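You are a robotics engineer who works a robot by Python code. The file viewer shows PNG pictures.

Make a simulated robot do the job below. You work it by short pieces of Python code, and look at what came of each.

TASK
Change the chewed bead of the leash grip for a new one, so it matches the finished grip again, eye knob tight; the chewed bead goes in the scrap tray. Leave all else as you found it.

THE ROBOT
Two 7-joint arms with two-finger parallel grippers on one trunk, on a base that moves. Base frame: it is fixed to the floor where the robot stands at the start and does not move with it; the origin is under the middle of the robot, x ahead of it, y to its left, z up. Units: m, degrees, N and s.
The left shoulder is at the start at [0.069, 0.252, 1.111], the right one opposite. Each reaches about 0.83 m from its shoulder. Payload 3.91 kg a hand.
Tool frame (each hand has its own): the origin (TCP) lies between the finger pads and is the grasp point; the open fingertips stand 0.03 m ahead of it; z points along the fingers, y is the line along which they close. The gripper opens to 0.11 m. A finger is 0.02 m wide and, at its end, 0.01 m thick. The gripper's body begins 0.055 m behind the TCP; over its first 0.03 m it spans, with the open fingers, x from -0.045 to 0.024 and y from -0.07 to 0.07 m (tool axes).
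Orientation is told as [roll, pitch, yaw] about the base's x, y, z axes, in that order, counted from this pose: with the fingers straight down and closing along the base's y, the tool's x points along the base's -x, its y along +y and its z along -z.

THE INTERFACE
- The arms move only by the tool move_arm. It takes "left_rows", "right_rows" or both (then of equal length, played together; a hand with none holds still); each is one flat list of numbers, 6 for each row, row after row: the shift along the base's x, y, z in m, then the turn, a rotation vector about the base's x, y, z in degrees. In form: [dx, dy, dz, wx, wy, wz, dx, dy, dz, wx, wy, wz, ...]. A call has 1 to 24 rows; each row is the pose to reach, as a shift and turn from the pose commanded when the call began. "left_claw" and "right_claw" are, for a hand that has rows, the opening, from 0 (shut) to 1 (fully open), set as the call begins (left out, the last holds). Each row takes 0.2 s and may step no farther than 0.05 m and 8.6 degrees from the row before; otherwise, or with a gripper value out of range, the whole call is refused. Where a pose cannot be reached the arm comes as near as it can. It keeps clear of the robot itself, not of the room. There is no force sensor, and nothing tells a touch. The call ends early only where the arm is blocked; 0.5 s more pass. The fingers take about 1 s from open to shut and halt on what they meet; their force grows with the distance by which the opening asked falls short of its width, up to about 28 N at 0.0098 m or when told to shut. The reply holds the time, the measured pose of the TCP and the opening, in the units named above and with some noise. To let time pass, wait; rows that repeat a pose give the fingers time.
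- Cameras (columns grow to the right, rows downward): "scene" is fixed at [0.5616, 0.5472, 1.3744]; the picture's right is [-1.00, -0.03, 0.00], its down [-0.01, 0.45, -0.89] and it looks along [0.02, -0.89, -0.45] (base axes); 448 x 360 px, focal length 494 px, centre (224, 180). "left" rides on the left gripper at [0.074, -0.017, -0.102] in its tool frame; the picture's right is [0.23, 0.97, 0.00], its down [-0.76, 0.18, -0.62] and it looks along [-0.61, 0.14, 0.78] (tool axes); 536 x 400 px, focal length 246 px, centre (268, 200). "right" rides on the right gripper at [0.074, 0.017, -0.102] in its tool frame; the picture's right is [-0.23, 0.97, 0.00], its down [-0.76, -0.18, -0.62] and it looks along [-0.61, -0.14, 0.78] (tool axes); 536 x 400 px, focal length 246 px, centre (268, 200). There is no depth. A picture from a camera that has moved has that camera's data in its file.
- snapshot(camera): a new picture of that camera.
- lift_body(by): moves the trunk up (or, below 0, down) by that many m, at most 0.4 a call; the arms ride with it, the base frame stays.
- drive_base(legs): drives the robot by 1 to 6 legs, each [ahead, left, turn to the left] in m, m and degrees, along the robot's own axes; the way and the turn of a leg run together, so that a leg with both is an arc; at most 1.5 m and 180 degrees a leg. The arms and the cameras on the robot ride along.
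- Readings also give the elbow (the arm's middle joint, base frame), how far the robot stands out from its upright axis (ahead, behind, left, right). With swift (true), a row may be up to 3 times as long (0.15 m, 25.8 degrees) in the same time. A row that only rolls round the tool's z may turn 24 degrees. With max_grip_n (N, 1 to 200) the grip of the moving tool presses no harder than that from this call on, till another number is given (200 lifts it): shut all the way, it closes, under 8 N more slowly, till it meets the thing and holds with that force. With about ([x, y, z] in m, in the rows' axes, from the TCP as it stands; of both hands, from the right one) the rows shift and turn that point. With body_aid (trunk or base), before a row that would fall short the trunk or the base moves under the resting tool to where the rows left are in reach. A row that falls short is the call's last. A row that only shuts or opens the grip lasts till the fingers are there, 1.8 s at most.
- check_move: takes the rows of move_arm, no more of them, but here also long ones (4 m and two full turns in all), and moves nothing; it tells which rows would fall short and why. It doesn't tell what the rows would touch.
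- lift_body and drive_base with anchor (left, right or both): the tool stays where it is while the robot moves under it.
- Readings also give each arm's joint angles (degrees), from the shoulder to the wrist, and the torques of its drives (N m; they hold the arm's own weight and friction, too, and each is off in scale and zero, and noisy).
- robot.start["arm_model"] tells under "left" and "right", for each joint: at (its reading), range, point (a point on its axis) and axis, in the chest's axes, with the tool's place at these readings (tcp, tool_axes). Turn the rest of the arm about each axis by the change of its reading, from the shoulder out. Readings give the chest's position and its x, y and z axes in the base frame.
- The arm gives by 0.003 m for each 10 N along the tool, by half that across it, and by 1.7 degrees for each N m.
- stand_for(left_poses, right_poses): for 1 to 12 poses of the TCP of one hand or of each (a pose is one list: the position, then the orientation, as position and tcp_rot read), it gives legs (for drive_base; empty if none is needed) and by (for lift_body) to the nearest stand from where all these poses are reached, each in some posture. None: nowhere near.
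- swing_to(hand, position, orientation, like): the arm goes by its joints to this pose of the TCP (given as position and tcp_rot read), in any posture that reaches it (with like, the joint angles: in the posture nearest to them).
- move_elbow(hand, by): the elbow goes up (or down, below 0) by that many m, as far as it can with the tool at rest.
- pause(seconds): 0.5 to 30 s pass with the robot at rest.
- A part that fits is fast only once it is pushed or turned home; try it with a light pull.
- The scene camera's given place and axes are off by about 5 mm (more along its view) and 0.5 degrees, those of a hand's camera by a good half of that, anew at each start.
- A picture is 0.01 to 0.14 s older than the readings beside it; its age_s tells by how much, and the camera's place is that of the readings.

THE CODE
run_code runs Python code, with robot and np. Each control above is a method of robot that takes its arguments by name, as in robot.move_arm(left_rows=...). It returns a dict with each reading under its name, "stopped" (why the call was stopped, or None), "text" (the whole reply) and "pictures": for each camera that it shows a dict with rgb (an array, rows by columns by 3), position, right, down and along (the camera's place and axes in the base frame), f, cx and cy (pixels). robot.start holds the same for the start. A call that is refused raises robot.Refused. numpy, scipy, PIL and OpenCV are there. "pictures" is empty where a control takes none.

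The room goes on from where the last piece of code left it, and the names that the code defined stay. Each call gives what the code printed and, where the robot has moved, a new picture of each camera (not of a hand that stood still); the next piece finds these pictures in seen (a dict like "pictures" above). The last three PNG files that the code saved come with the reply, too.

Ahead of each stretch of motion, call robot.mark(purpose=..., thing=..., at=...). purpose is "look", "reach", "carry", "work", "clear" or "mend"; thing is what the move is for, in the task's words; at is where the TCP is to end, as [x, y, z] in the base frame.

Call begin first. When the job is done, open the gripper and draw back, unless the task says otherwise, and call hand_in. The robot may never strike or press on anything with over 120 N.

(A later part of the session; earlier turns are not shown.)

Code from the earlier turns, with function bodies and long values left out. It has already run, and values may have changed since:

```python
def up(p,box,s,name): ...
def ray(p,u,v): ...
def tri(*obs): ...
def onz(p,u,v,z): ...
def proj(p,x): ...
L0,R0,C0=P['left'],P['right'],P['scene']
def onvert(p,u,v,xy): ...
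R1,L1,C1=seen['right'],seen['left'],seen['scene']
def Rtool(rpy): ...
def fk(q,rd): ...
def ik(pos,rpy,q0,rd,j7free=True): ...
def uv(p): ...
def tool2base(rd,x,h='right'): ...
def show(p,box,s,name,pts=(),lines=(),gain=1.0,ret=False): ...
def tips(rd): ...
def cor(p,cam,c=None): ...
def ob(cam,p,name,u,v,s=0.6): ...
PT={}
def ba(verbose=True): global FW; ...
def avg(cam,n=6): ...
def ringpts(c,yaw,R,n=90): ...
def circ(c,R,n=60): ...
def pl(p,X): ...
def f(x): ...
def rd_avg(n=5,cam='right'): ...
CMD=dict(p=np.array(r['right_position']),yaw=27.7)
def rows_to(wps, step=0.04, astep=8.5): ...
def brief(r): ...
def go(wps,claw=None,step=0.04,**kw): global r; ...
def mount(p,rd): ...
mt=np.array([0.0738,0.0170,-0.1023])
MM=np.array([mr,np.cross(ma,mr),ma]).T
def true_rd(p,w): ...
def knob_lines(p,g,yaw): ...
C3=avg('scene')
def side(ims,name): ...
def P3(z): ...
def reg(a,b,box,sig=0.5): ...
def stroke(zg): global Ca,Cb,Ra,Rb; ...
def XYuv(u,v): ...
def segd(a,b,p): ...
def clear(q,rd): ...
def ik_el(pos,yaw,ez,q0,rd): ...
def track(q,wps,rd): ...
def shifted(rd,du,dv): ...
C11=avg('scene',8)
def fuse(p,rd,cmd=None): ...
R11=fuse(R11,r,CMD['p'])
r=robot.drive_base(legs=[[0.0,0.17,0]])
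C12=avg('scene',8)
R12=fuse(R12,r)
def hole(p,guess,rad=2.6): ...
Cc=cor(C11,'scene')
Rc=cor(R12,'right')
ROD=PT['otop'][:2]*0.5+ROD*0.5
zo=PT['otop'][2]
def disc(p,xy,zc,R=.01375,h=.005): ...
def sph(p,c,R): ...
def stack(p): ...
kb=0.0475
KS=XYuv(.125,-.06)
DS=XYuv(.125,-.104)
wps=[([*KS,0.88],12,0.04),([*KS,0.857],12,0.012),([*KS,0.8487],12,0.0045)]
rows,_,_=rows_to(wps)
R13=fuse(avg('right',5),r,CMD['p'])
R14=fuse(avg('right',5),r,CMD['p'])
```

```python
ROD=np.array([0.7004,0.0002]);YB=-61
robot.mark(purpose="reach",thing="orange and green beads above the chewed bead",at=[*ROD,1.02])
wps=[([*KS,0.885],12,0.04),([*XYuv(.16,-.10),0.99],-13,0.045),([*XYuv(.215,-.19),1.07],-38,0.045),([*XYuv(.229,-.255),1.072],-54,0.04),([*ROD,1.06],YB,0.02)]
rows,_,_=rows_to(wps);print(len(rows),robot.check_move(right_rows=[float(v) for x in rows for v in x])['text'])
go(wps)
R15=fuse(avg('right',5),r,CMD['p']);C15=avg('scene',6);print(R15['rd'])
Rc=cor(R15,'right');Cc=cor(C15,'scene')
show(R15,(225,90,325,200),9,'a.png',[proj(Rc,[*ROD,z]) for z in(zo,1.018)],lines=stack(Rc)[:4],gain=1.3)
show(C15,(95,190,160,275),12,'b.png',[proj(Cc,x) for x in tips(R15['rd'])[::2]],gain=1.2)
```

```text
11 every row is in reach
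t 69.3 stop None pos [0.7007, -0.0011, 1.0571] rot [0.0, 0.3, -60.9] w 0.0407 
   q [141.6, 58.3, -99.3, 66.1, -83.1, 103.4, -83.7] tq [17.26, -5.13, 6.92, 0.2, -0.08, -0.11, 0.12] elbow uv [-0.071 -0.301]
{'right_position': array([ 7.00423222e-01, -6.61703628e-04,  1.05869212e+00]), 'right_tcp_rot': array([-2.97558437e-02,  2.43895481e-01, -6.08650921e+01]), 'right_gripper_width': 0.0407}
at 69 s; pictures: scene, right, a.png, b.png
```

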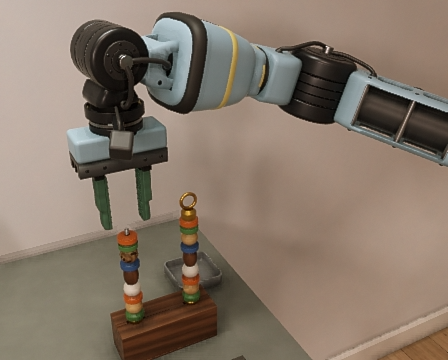

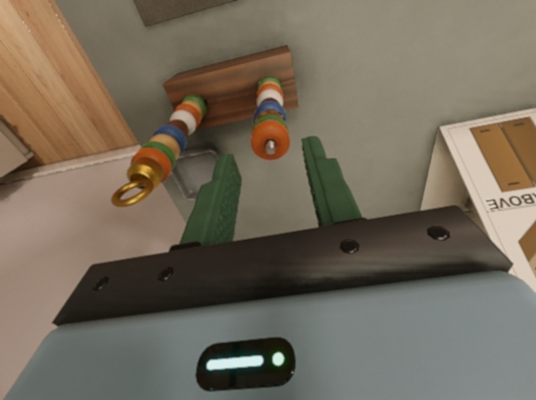

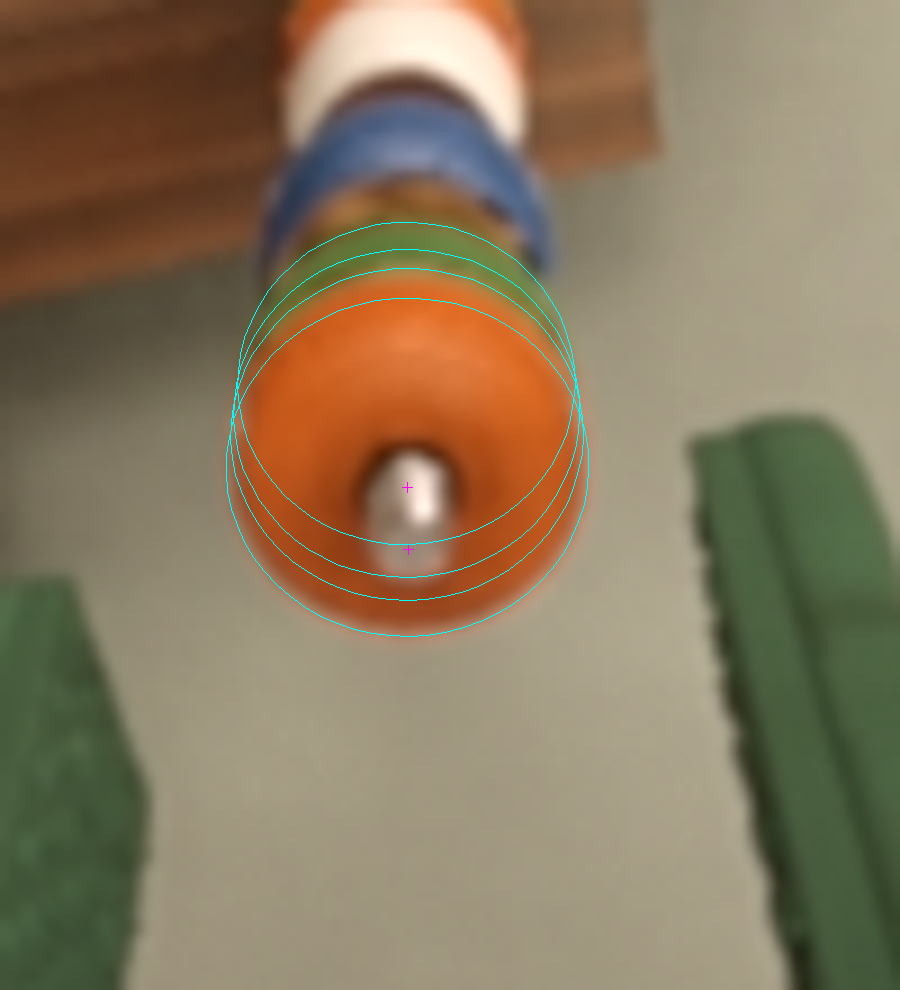

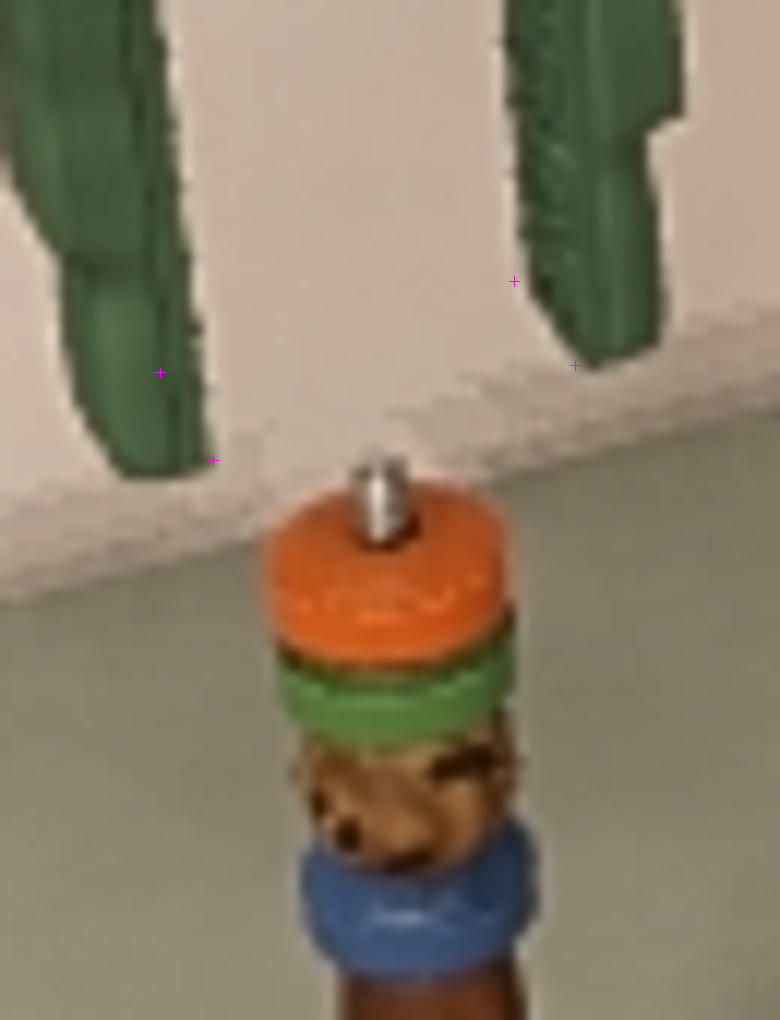

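```python
show(R15,(400,90,536,280),6,'c.png')
CMD['p']=CMD['p']+[0,-0.0008,-0.0007]
go([([*ROD,1.0195],YB,0.021)])
R16=fuse(avg('right',5),r,CMD['p']);C16=avg('scene',6);print(R16['rd'])
Rc=cor(R16,'right');Cc=cor(C16,'scene')
show(R16,(225,110,325,220),9,'a.png',[proj(Rc,[*ROD,z]) for z in(zo,1.018)],lines=stack(Rc)[:4],gain=1.3)
show(C16,(95,200,160,285),12,'b.png',[proj(Cc,x) for x in tips(R16['rd'])[::2]],lines=[pl(Cc,circ([*ROD,R16['rd']['right_position'][2]-.03],.01375))],gain=1.2)
```

```text
t 70.0 stop None pos [0.7023, -0.0024, 1.0191] rot [0.0, 0.2, -60.9] w 0.0407 
   q [137.5, 60.1, -100.6, 69.0, -83.4, 98.2, -82.8] tq [17.54, -4.25, 8.19, -0.86, -0.08, 0.04, -0.02] elbow uv [-0.075 -0.31 ]
{'right_position': array([ 0.70147259, -0.0011668 ,  1.01912942]), 'right_tcp_rot': array([-5.49054466e-03,  1.44690866e-01, -6.08703421e+01]), 'right_gripper_width': 0.0407}
at 70 s; pictures: scene, right, c.png, a.png, b.png
```

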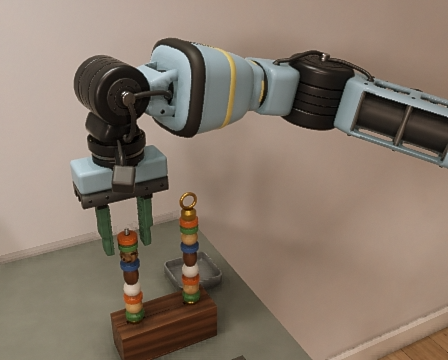

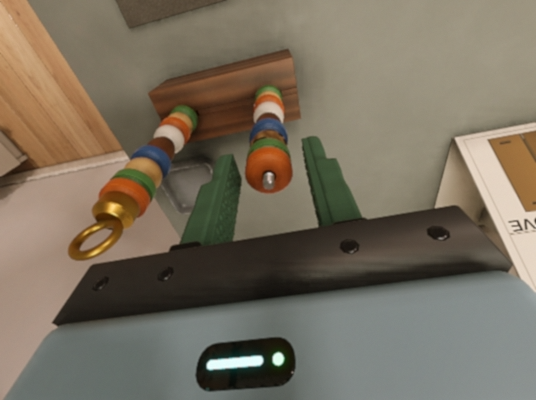

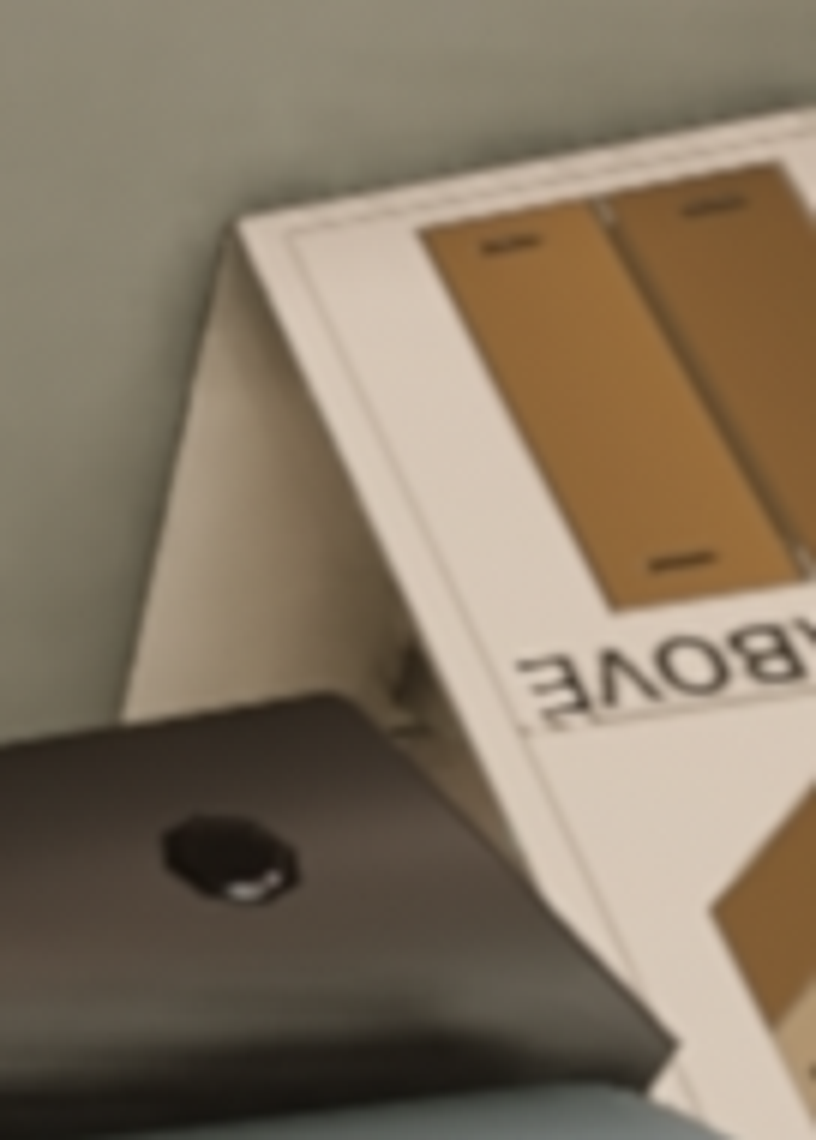

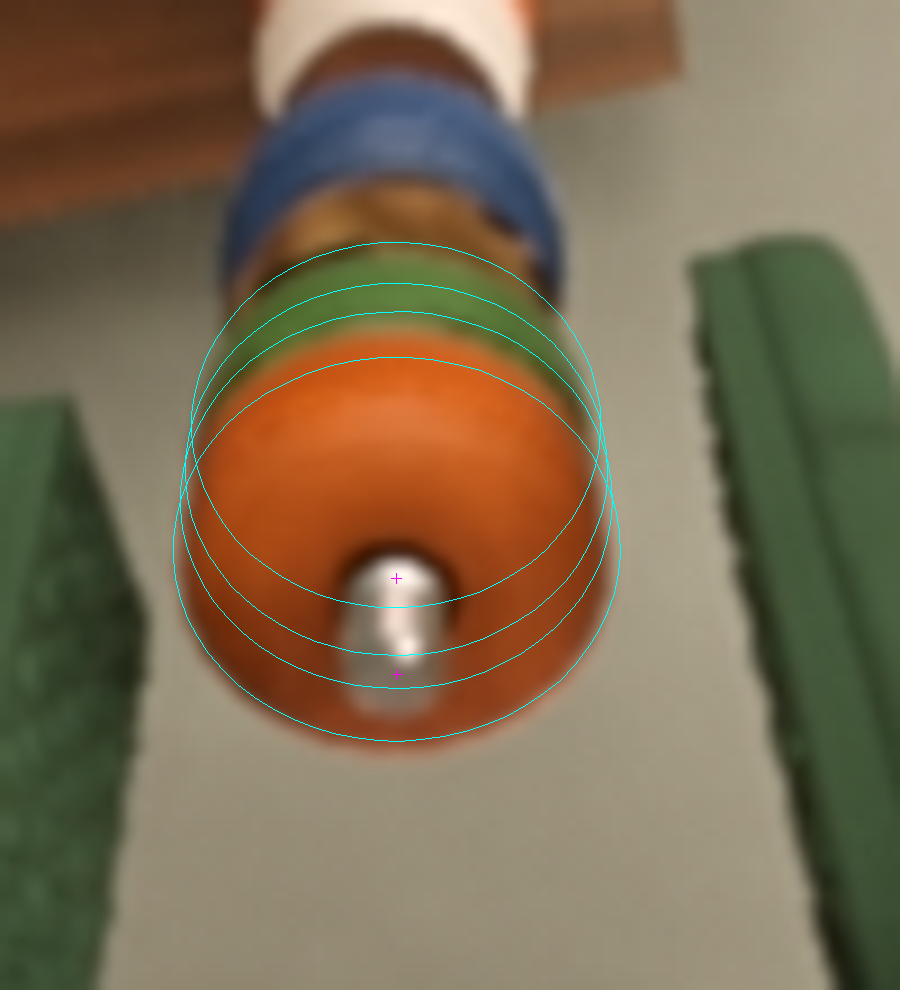

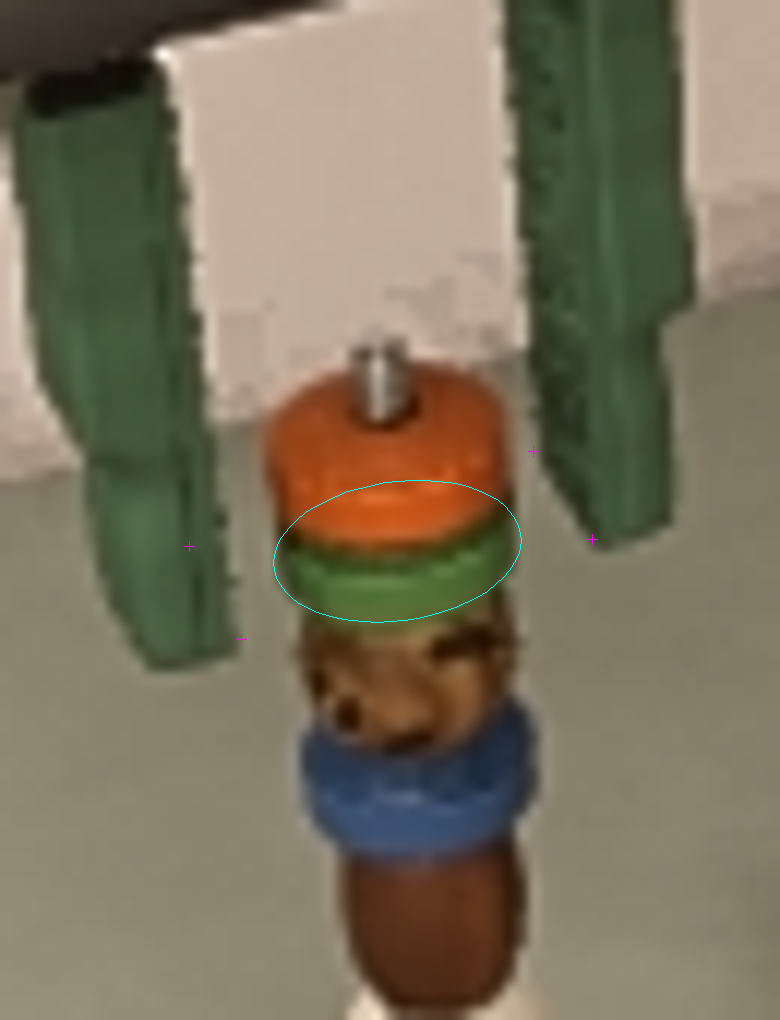

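```python
def toolcam():
    p=dict(position=mt.copy(),right=MM[:,0],down=MM[:,1],along=MM[:,2],f=245.8,cx=268.,cy=200.);return cor(p,'right')
def in_tool(u,v,z): return onz(toolcam(),u,v,z)
o=in_tool(269.1,175.7,1.0191-zo);print('hole in tool',o,'R15',in_tool(225+408/9,90+490/9,1.0587-zo),'R11',in_tool(269.3,129.7,1.0889-zo))
d=Rtool([0,0,YB])@np.array([o[0],o[1],0]);print(d)
robot.mark(purpose="reach",thing="orange and green beads above the chewed bead",at=[*ROD,1.02])
go([(CMD['p']+d+[0,0,0.001],YB)],claw=0.0,max_grip_n=20)
R17=fuse(avg('right',5),r);C17=avg('scene',5);print(R17['rd']);cmd17=CMD['p'].copy()
robot.mark(purpose="carry",thing="orange and green beads",at=[*DS,0.833])
go([(CMD['p']+[0,0,0.012],YB,0.006)])
R18=fuse(avg('right',5),r);C18=avg('scene',5)
side([show(c,(225,110,325,220),6,'',gain=1.3,ret=True) for c in(R17,R18)],'a.png')
side([show(c,(100,205,155,335),8,'',gain=1.2,ret=True) for c in(C16,C17,C18)],'b.png')
print('beads',reg(C16,C17,(118,262,144,312)),reg(C16,C18,(118,262,144,312)))
```

```text
hole in tool [ 0.0008 -0.0005  0.0113] R15 [0.0003 0.0004 0.0509] R11 [-0.0015 -0.0006  0.0811]
[-0.00082516  0.00045729  0.        ]
t 70.8 stop None pos [0.7003, -0.0003, 1.0192] rot [0.0, 0.2, -60.9] w 0.0261 
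   q [137.7, 60.1, -100.5, 69.3, -83.4, 98.3, -82.6] tq [16.65, -4.87, 7.53, -0.59, -0.03, -0.05, 0.03] elbow uv [-0.076 -0.309]
{'right_position': array([ 7.00004298e-01, -3.39591699e-04,  1.01993142e+00]), 'right_tcp_rot': array([ 4.46311344e-04,  1.14332055e-01, -6.08626548e+01]), 'right_gripper_width': 0.0261}
t 71.7 stop None pos [0.7005, 0.0005, 1.0327] rot [0.0, 0.2, -60.9] w 0.0262 
   q [138.7, 59.5, -99.9, 68.4, -83.4, 99.9, -82.8] tq [16.94, -4.21, 7.61, 0.17, -0.05, 0.05, 0.1] elbow uv [-0.072 -0.309]
beads [ 0.01 -0.06] [0.05 0.  ]
at 72 s; pictures: scene, right, a.png, b.png
```

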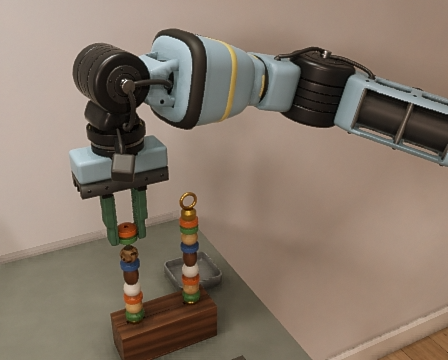

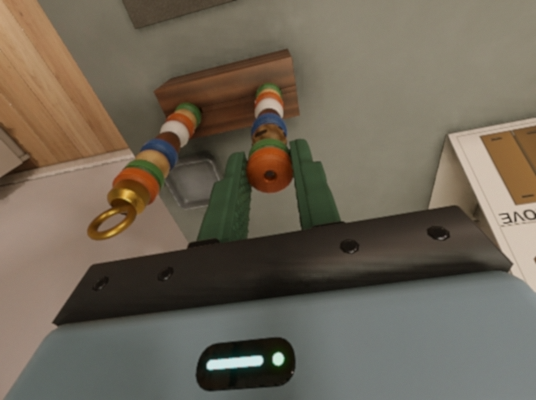

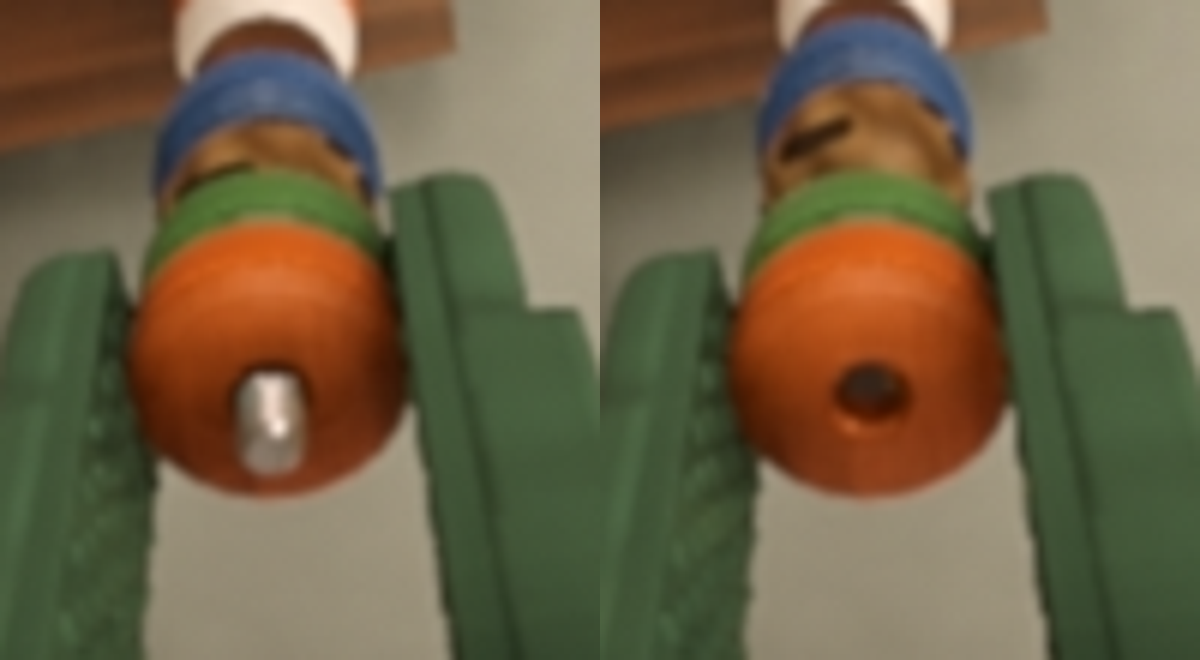

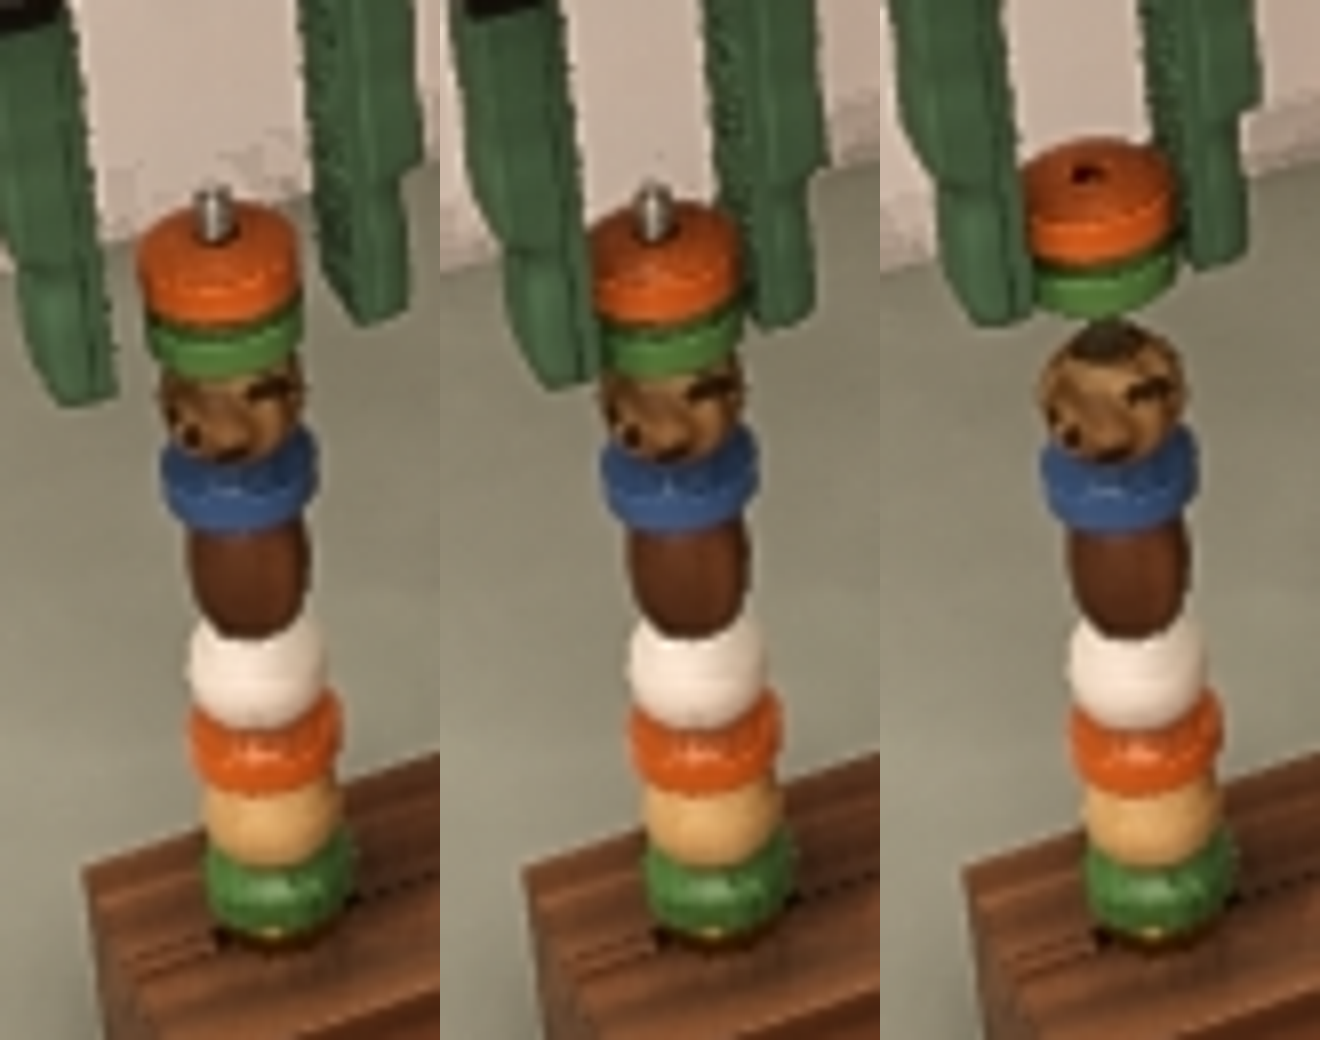

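```python
RODc=cmd17[:2].copy()
go([([*RODc,1.064],YB,0.016)])
R19=fuse(avg('right',6),r,CMD['p']);C19=avg('scene',6)
show(R19,(225,100,325,220),8,'a.png',gain=1.3);show(C19,(100,185,155,275),11,'b.png',gain=1.2)
wps=[([*XYuv(.229,-.255),1.066],YB,0.04),([*XYuv(.20,-.17),1.03],YB,0.045),([*XYuv(.14,-.112),0.92],YB,0.045),([*DS,0.862],YB,0.035),([*DS,0.842],YB,0.012),([*DS,0.8338],YB,0.0045)]
rows,_,_=rows_to(wps);print(len(rows),robot.check_move(right_rows=[float(v) for x in rows for v in x])['text'])
qs=track(np.array(r['right_joint angles']),[(CMD['p']+np.array(x[:3]),YB) for x in rows],r);print([clear(q,r) for q in qs])
```

```text
t 72.6 stop None pos [0.6983, 0.0009, 1.0634] rot [0.0, 0.2, -60.9] w 0.0262 
   q [141.1, 58.1, -98.8, 66.0, -83.4, 103.6, -83.6] tq [17.15, -4.98, 6.93, -0.2, -0.06, 0.06, 0.03] elbow uv [-0.072 -0.299]
14 every row is in reach
[np.float64(0.178), np.float64(0.173), np.float64(0.171), np.float64(0.17), np.float64(0.16), np.float64(0.152), np.float64(0.148), np.float64(0.148), np.float64(0.144), np.float64(0.143), np.float64(0.142), np.float64(0.141), np.float64(0.141), np.float64(0.141)]
at 73 s; pictures: scene, right, a.png, b.png
```

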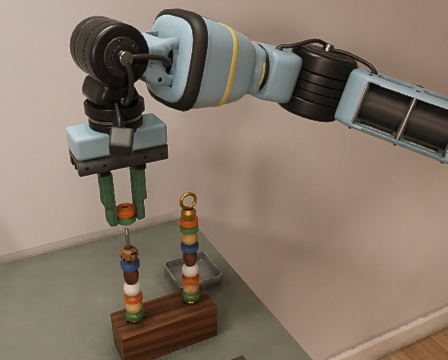

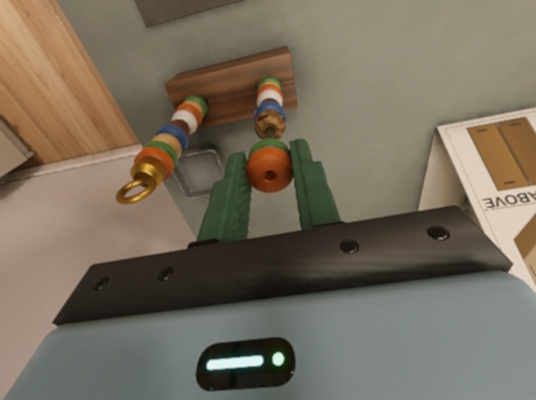

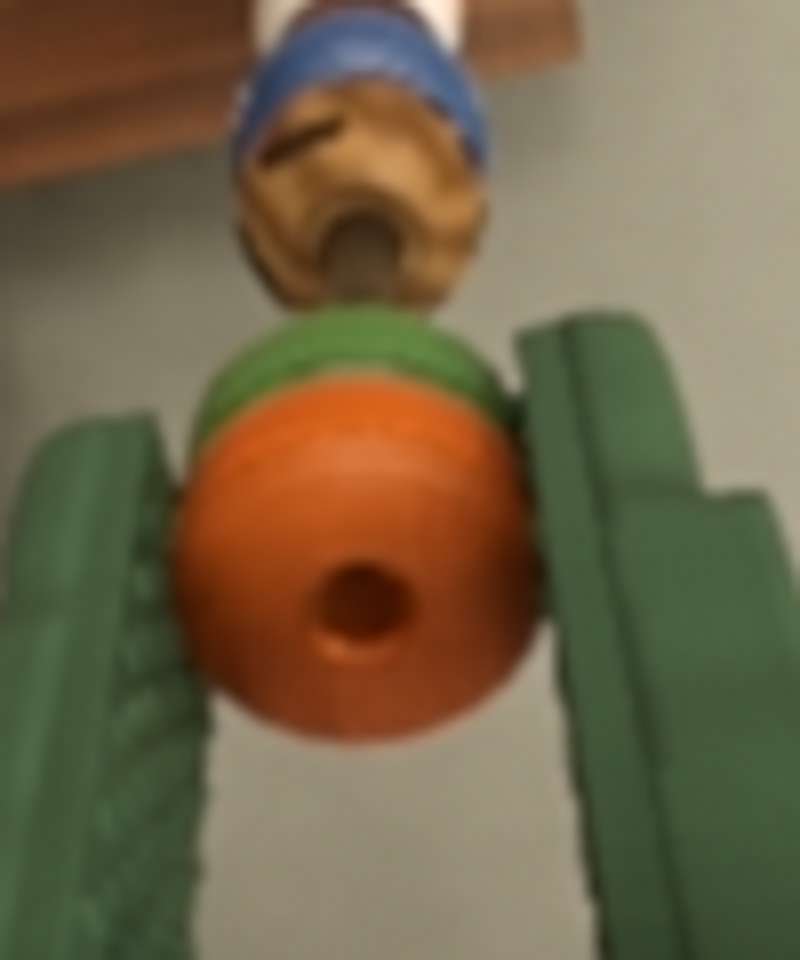

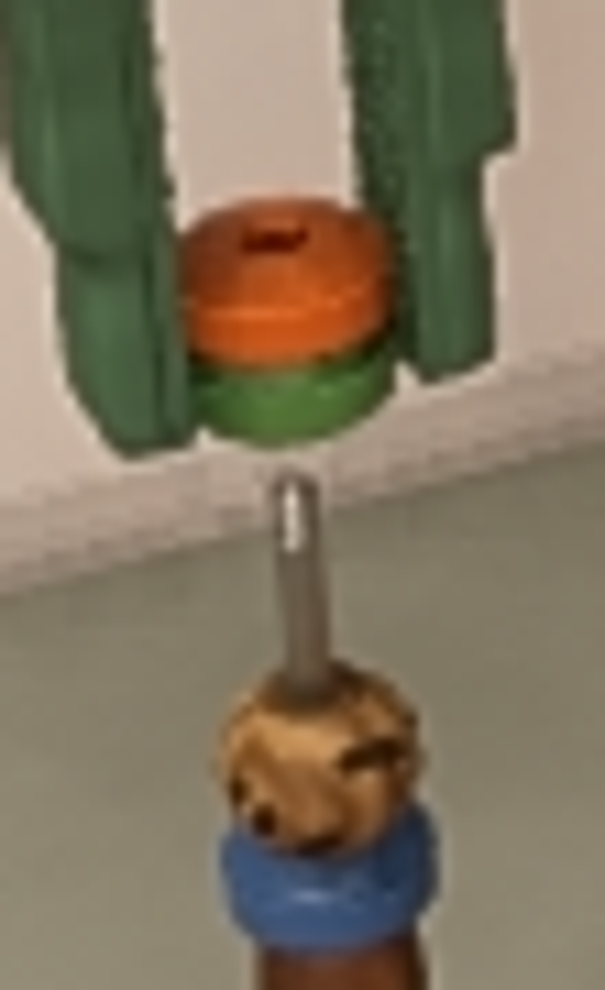

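```python
go(wps)
R20=fuse(avg('right',5),r,CMD['p']);print(R20['rd'],clear(r['right_joint angles'],r))
print('in-hand shift',reg(R19,R20,(255,142,290,190)))
show(R20,(200,40,340,220),6,'a.png',gain=1.5)
```

```text
t 75.7 stop None pos [0.5204, 0.1173, 0.8347] rot [0.1, 0.2, -60.9] w 0.0262 
   q [122.9, 62.6, -108.8, 114.2, -95.0, 75.0, -39.5] tq [12.13, 0.26, 6.71, 0.28, -0.16, -0.24, 0.04] elbow uv [-0.08  -0.318]
{'right_position': array([0.52015828, 0.11787977, 0.83477281]), 'right_tcp_rot': array([  0.11821215,   0.1160853 , -60.85988731]), 'right_gripper_width': 0.0262} 0.14
in-hand shift [1.01 0.84]
at 76 s; pictures: scene, right, a.png
```

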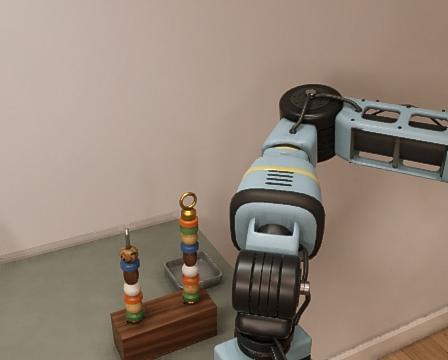

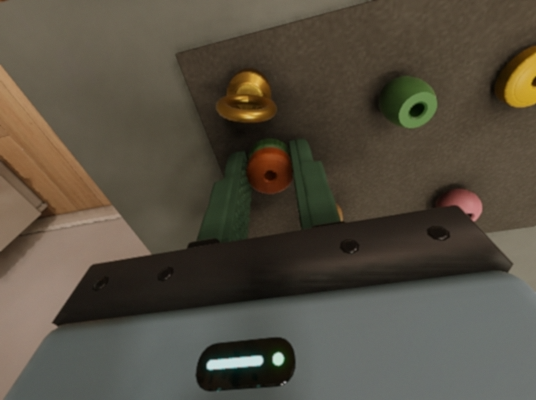

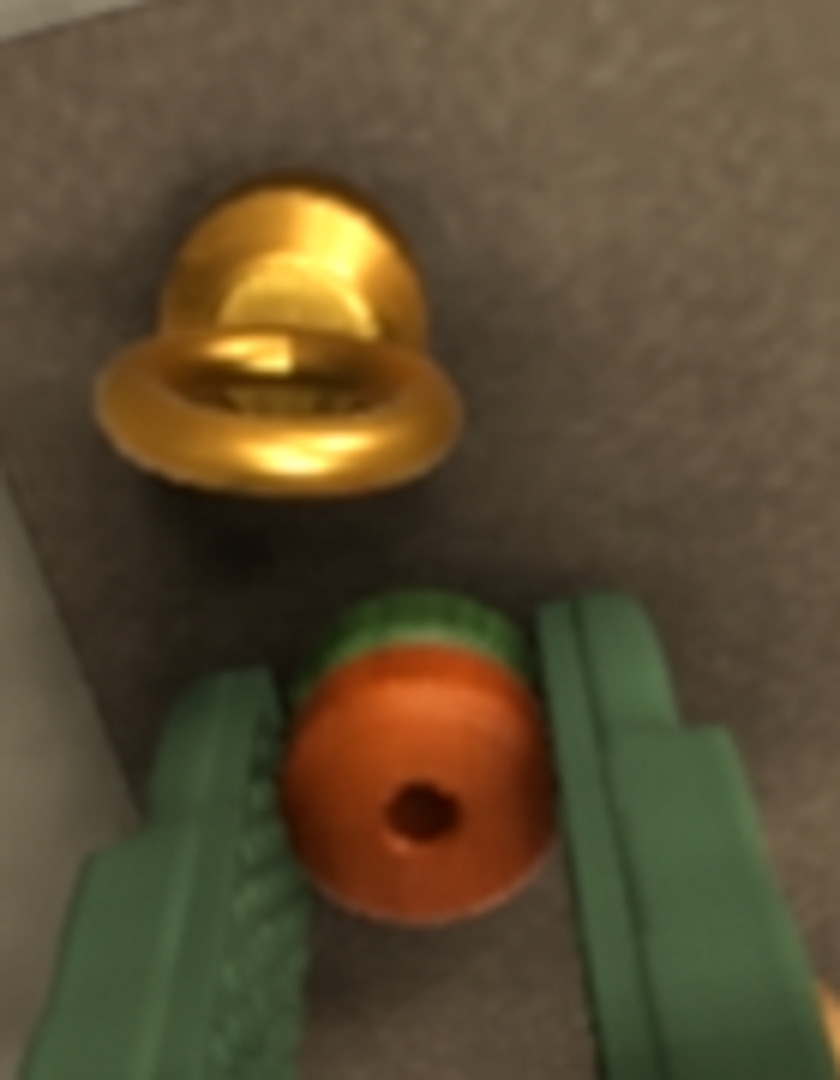

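```python
robot.mark(purpose="clear",thing="orange and green beads",at=[*DS,0.88])
go([(None,None)],claw=0.37)
R21=fuse(avg('right',5),r,CMD['p']);print(R21['rd']);print('mat shift on release',reg(R20,R21,(170,40,230,100)))
robot.mark(purpose="reach",thing="chewed bead",at=[*RODc,1.0])
go([([*DS,0.875],YB,0.021),([*XYuv(.15,-.12),0.96],YB,0.046),([*XYuv(.205,-.18),1.05],YB,0.046),([*XYuv(.229,-.255),1.066],YB,0.042),([*RODc,1.058],YB,0.02),([*RODc,1.03],YB,0.015),([*RODc,1.002],YB,0.015)])
R22=fuse(avg('right',5),r,CMD['p']);C22=avg('scene',6);print(R22['rd'])
side([show(c,(225,110,325,220),6,'',gain=1.4,ret=True) for c in(R20,R21)],'a.png')
Rc=cor(R22,'right');Cc=cor(C22,'scene')
show(R22,(225,110,325,230),8,'b.png',[proj(Rc,[*ROD,z]) for z in(zo-.02,1.018)],lines=stack(Rc)[4:],gain=1.3)
show(C22,(95,200,160,295),11,'c.png',[proj(Cc,x) for x in tips(R22['rd'])[::2]],lines=[pl(Cc,circ([*ROD,R22['rd']['right_position'][2]-.03],.0125))],gain=1.2)
```

```text
t 76.3 stop None pos [0.5211, 0.1193, 0.8333] rot [0.1, 0.0, -60.8] w 0.0411 
   q [122.7, 62.6, -108.9, 114.2, -95.3, 74.8, -39.4] tq [13.38, -0.29, 7.85, 0.45, -0.13, -0.17, -0.02] elbow uv [-0.079 -0.32 ]
{'right_position': array([0.52037508, 0.11859464, 0.83384222]), 'right_tcp_rot': array([ 6.82926099e-02,  2.42829008e-02, -6.08018973e+01]), 'right_gripper_width': 0.0411}
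mat shift on release [-1.28  0.77]
t 79.7 stop None pos [0.7001, 0.0005, 0.9986] rot [0.1, 0.1, -60.8] w 0.0411 
   q [132.4, 61.0, -96.7, 70.6, -85.5, 96.8, -81.9] tq [16.93, -3.67, 7.54, -0.51, -0.03, -0.06, -0.03] elbow uv [-0.078 -0.314]
{'right_position': array([7.00001304e-01, 5.98591678e-04, 1.00001116e+00]), 'right_tcp_rot': array([  0.10553554,   0.10198255, -60.80703308]), 'right_gripper_width': 0.0411}
at 80 s; pictures: scene, right, a.png, b.png, c.png
```

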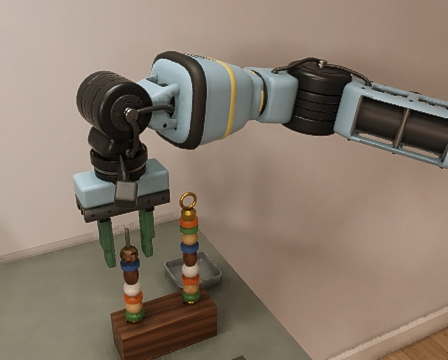

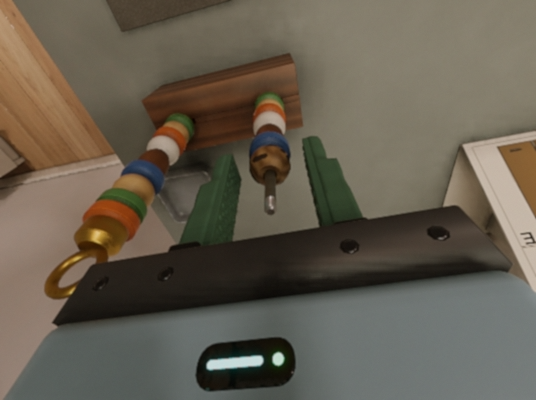

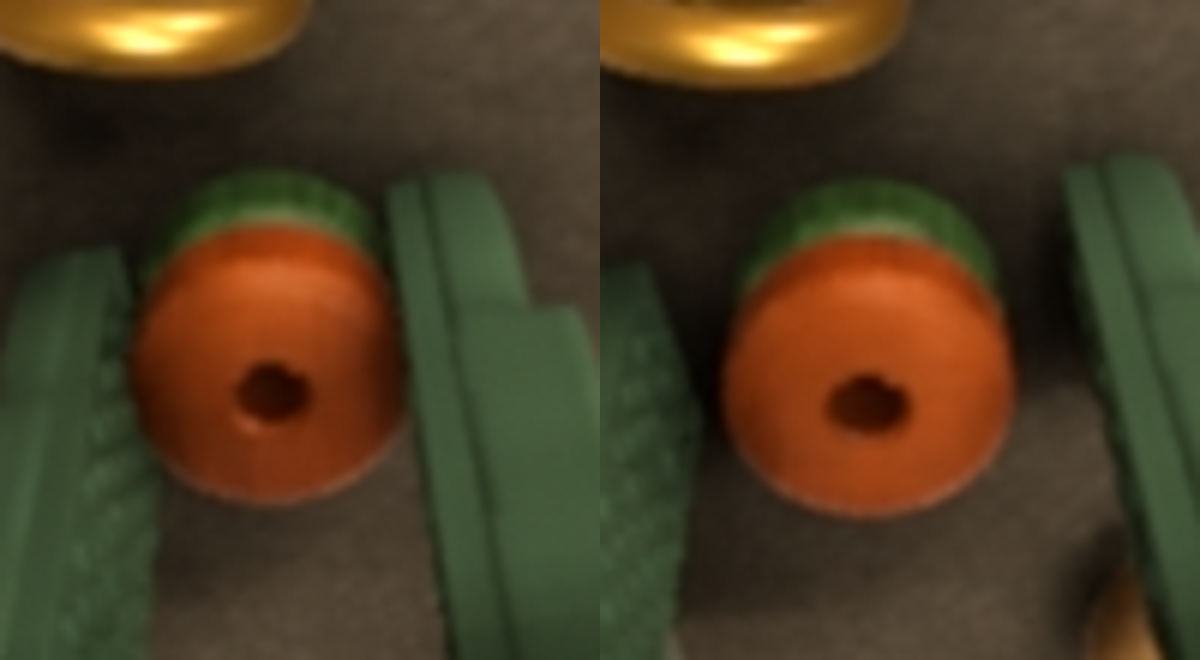

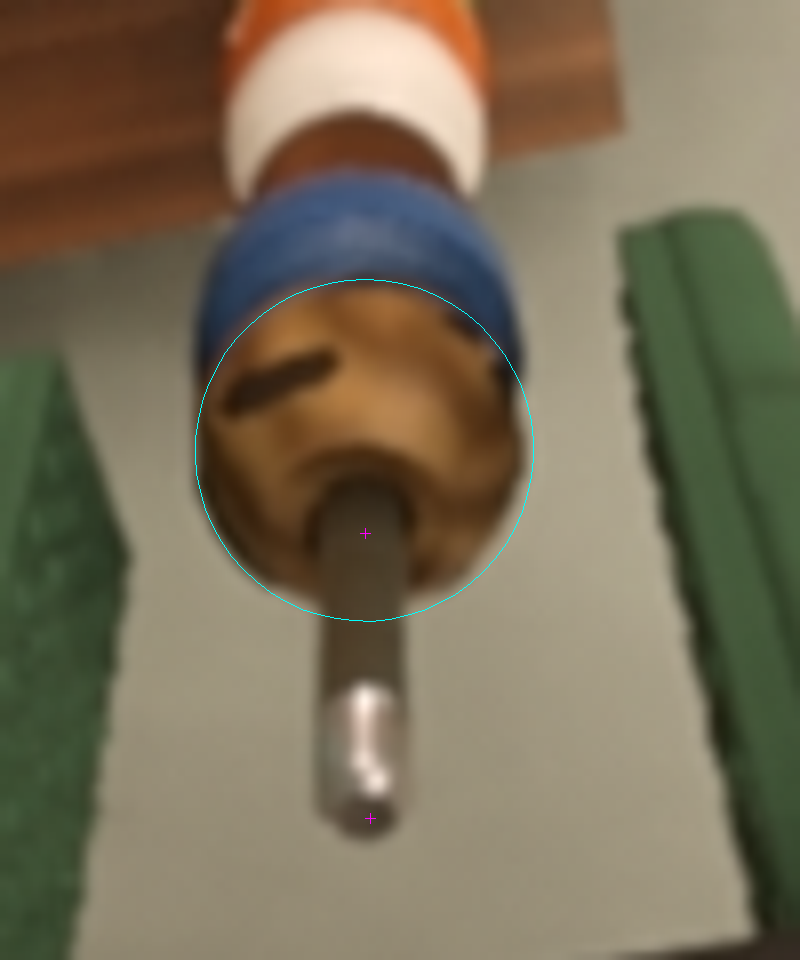

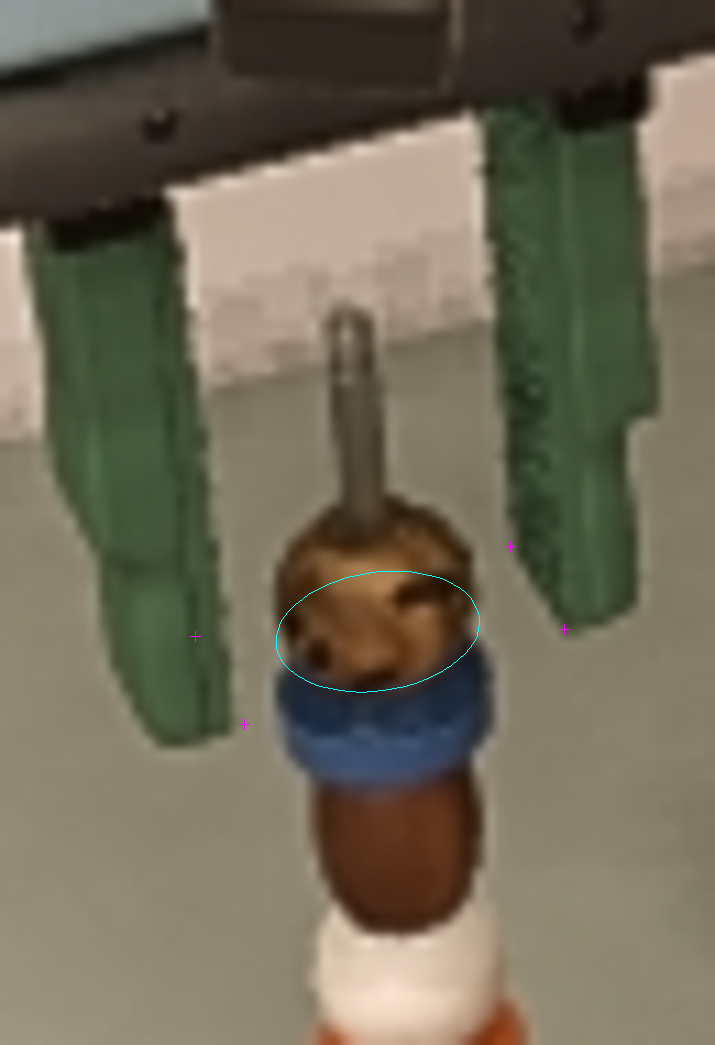

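```python
print('tip in tool',in_tool(270.75,212.2,-0.018))
go([(CMD['p']+[0,0,0.0012],YB)],claw=0.0,max_grip_n=20)
R23=fuse(avg('right',5),r);C23=avg('scene',5);print(R23['rd'])
robot.mark(purpose="carry",thing="chewed bead",at=[0.628,-0.17,0.84])
go([(CMD['p']+[0,0,0.014],YB,0.007)])
R24=fuse(avg('right',5),r);C24=avg('scene',5)
side([show(c,(225,110,325,230),6,'',gain=1.3,ret=True) for c in(R23,R24)],'a.png')
side([show(c,(100,205,155,335),8,'',gain=1.2,ret=True) for c in(C22,C23,C24)],'b.png')
print('beads',reg(C22,C23,(120,274,144,312)),reg(C22,C24,(120,274,144,312)),'finished',reg(C3,C24,(178,210,200,290)))
# the tray, from the pictures so far
side([show(R1,(45,60,135,140),7,'',gain=1.3,ret=True),show(R0,(250,145,325,210),8,'',gain=1.3,ret=True)],'c.png')
```

```text
tip in tool [-0.0004 -0.0001 -0.018 ]
t 80.6 stop None pos [0.6997, 0.0011, 1.0024] rot [0.1, 0.1, -60.8] w 0.0235 
   q [132.6, 61.0, -96.6, 70.5, -85.5, 97.1, -81.9] tq [16.3, -3.54, 7.62, 0.55, -0.05, -0.19, -0.02] elbow uv [-0.078 -0.314]
{'right_position': array([0.70018445, 0.00140309, 1.00261772]), 'right_tcp_rot': array([  0.09133541,   0.06558291, -60.79888907]), 'right_gripper_width': 0.0235}
t 81.5 stop None pos [0.7001, -0.0009, 1.0145] rot [0.1, 0.1, -60.8] w 0.0234 
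   q [133.7, 60.5, -96.0, 69.8, -85.5, 98.8, -82.1] tq [16.55, -4.0, 7.53, -0.34, -0.1, -0.04, 0.02] elbow uv [-0.078 -0.313]
beads [-0.01 -0.12] [-0.01 -0.15] finished [-0.    0.03]
at 81 s; pictures: scene, right, a.png, b.png, c.png
```

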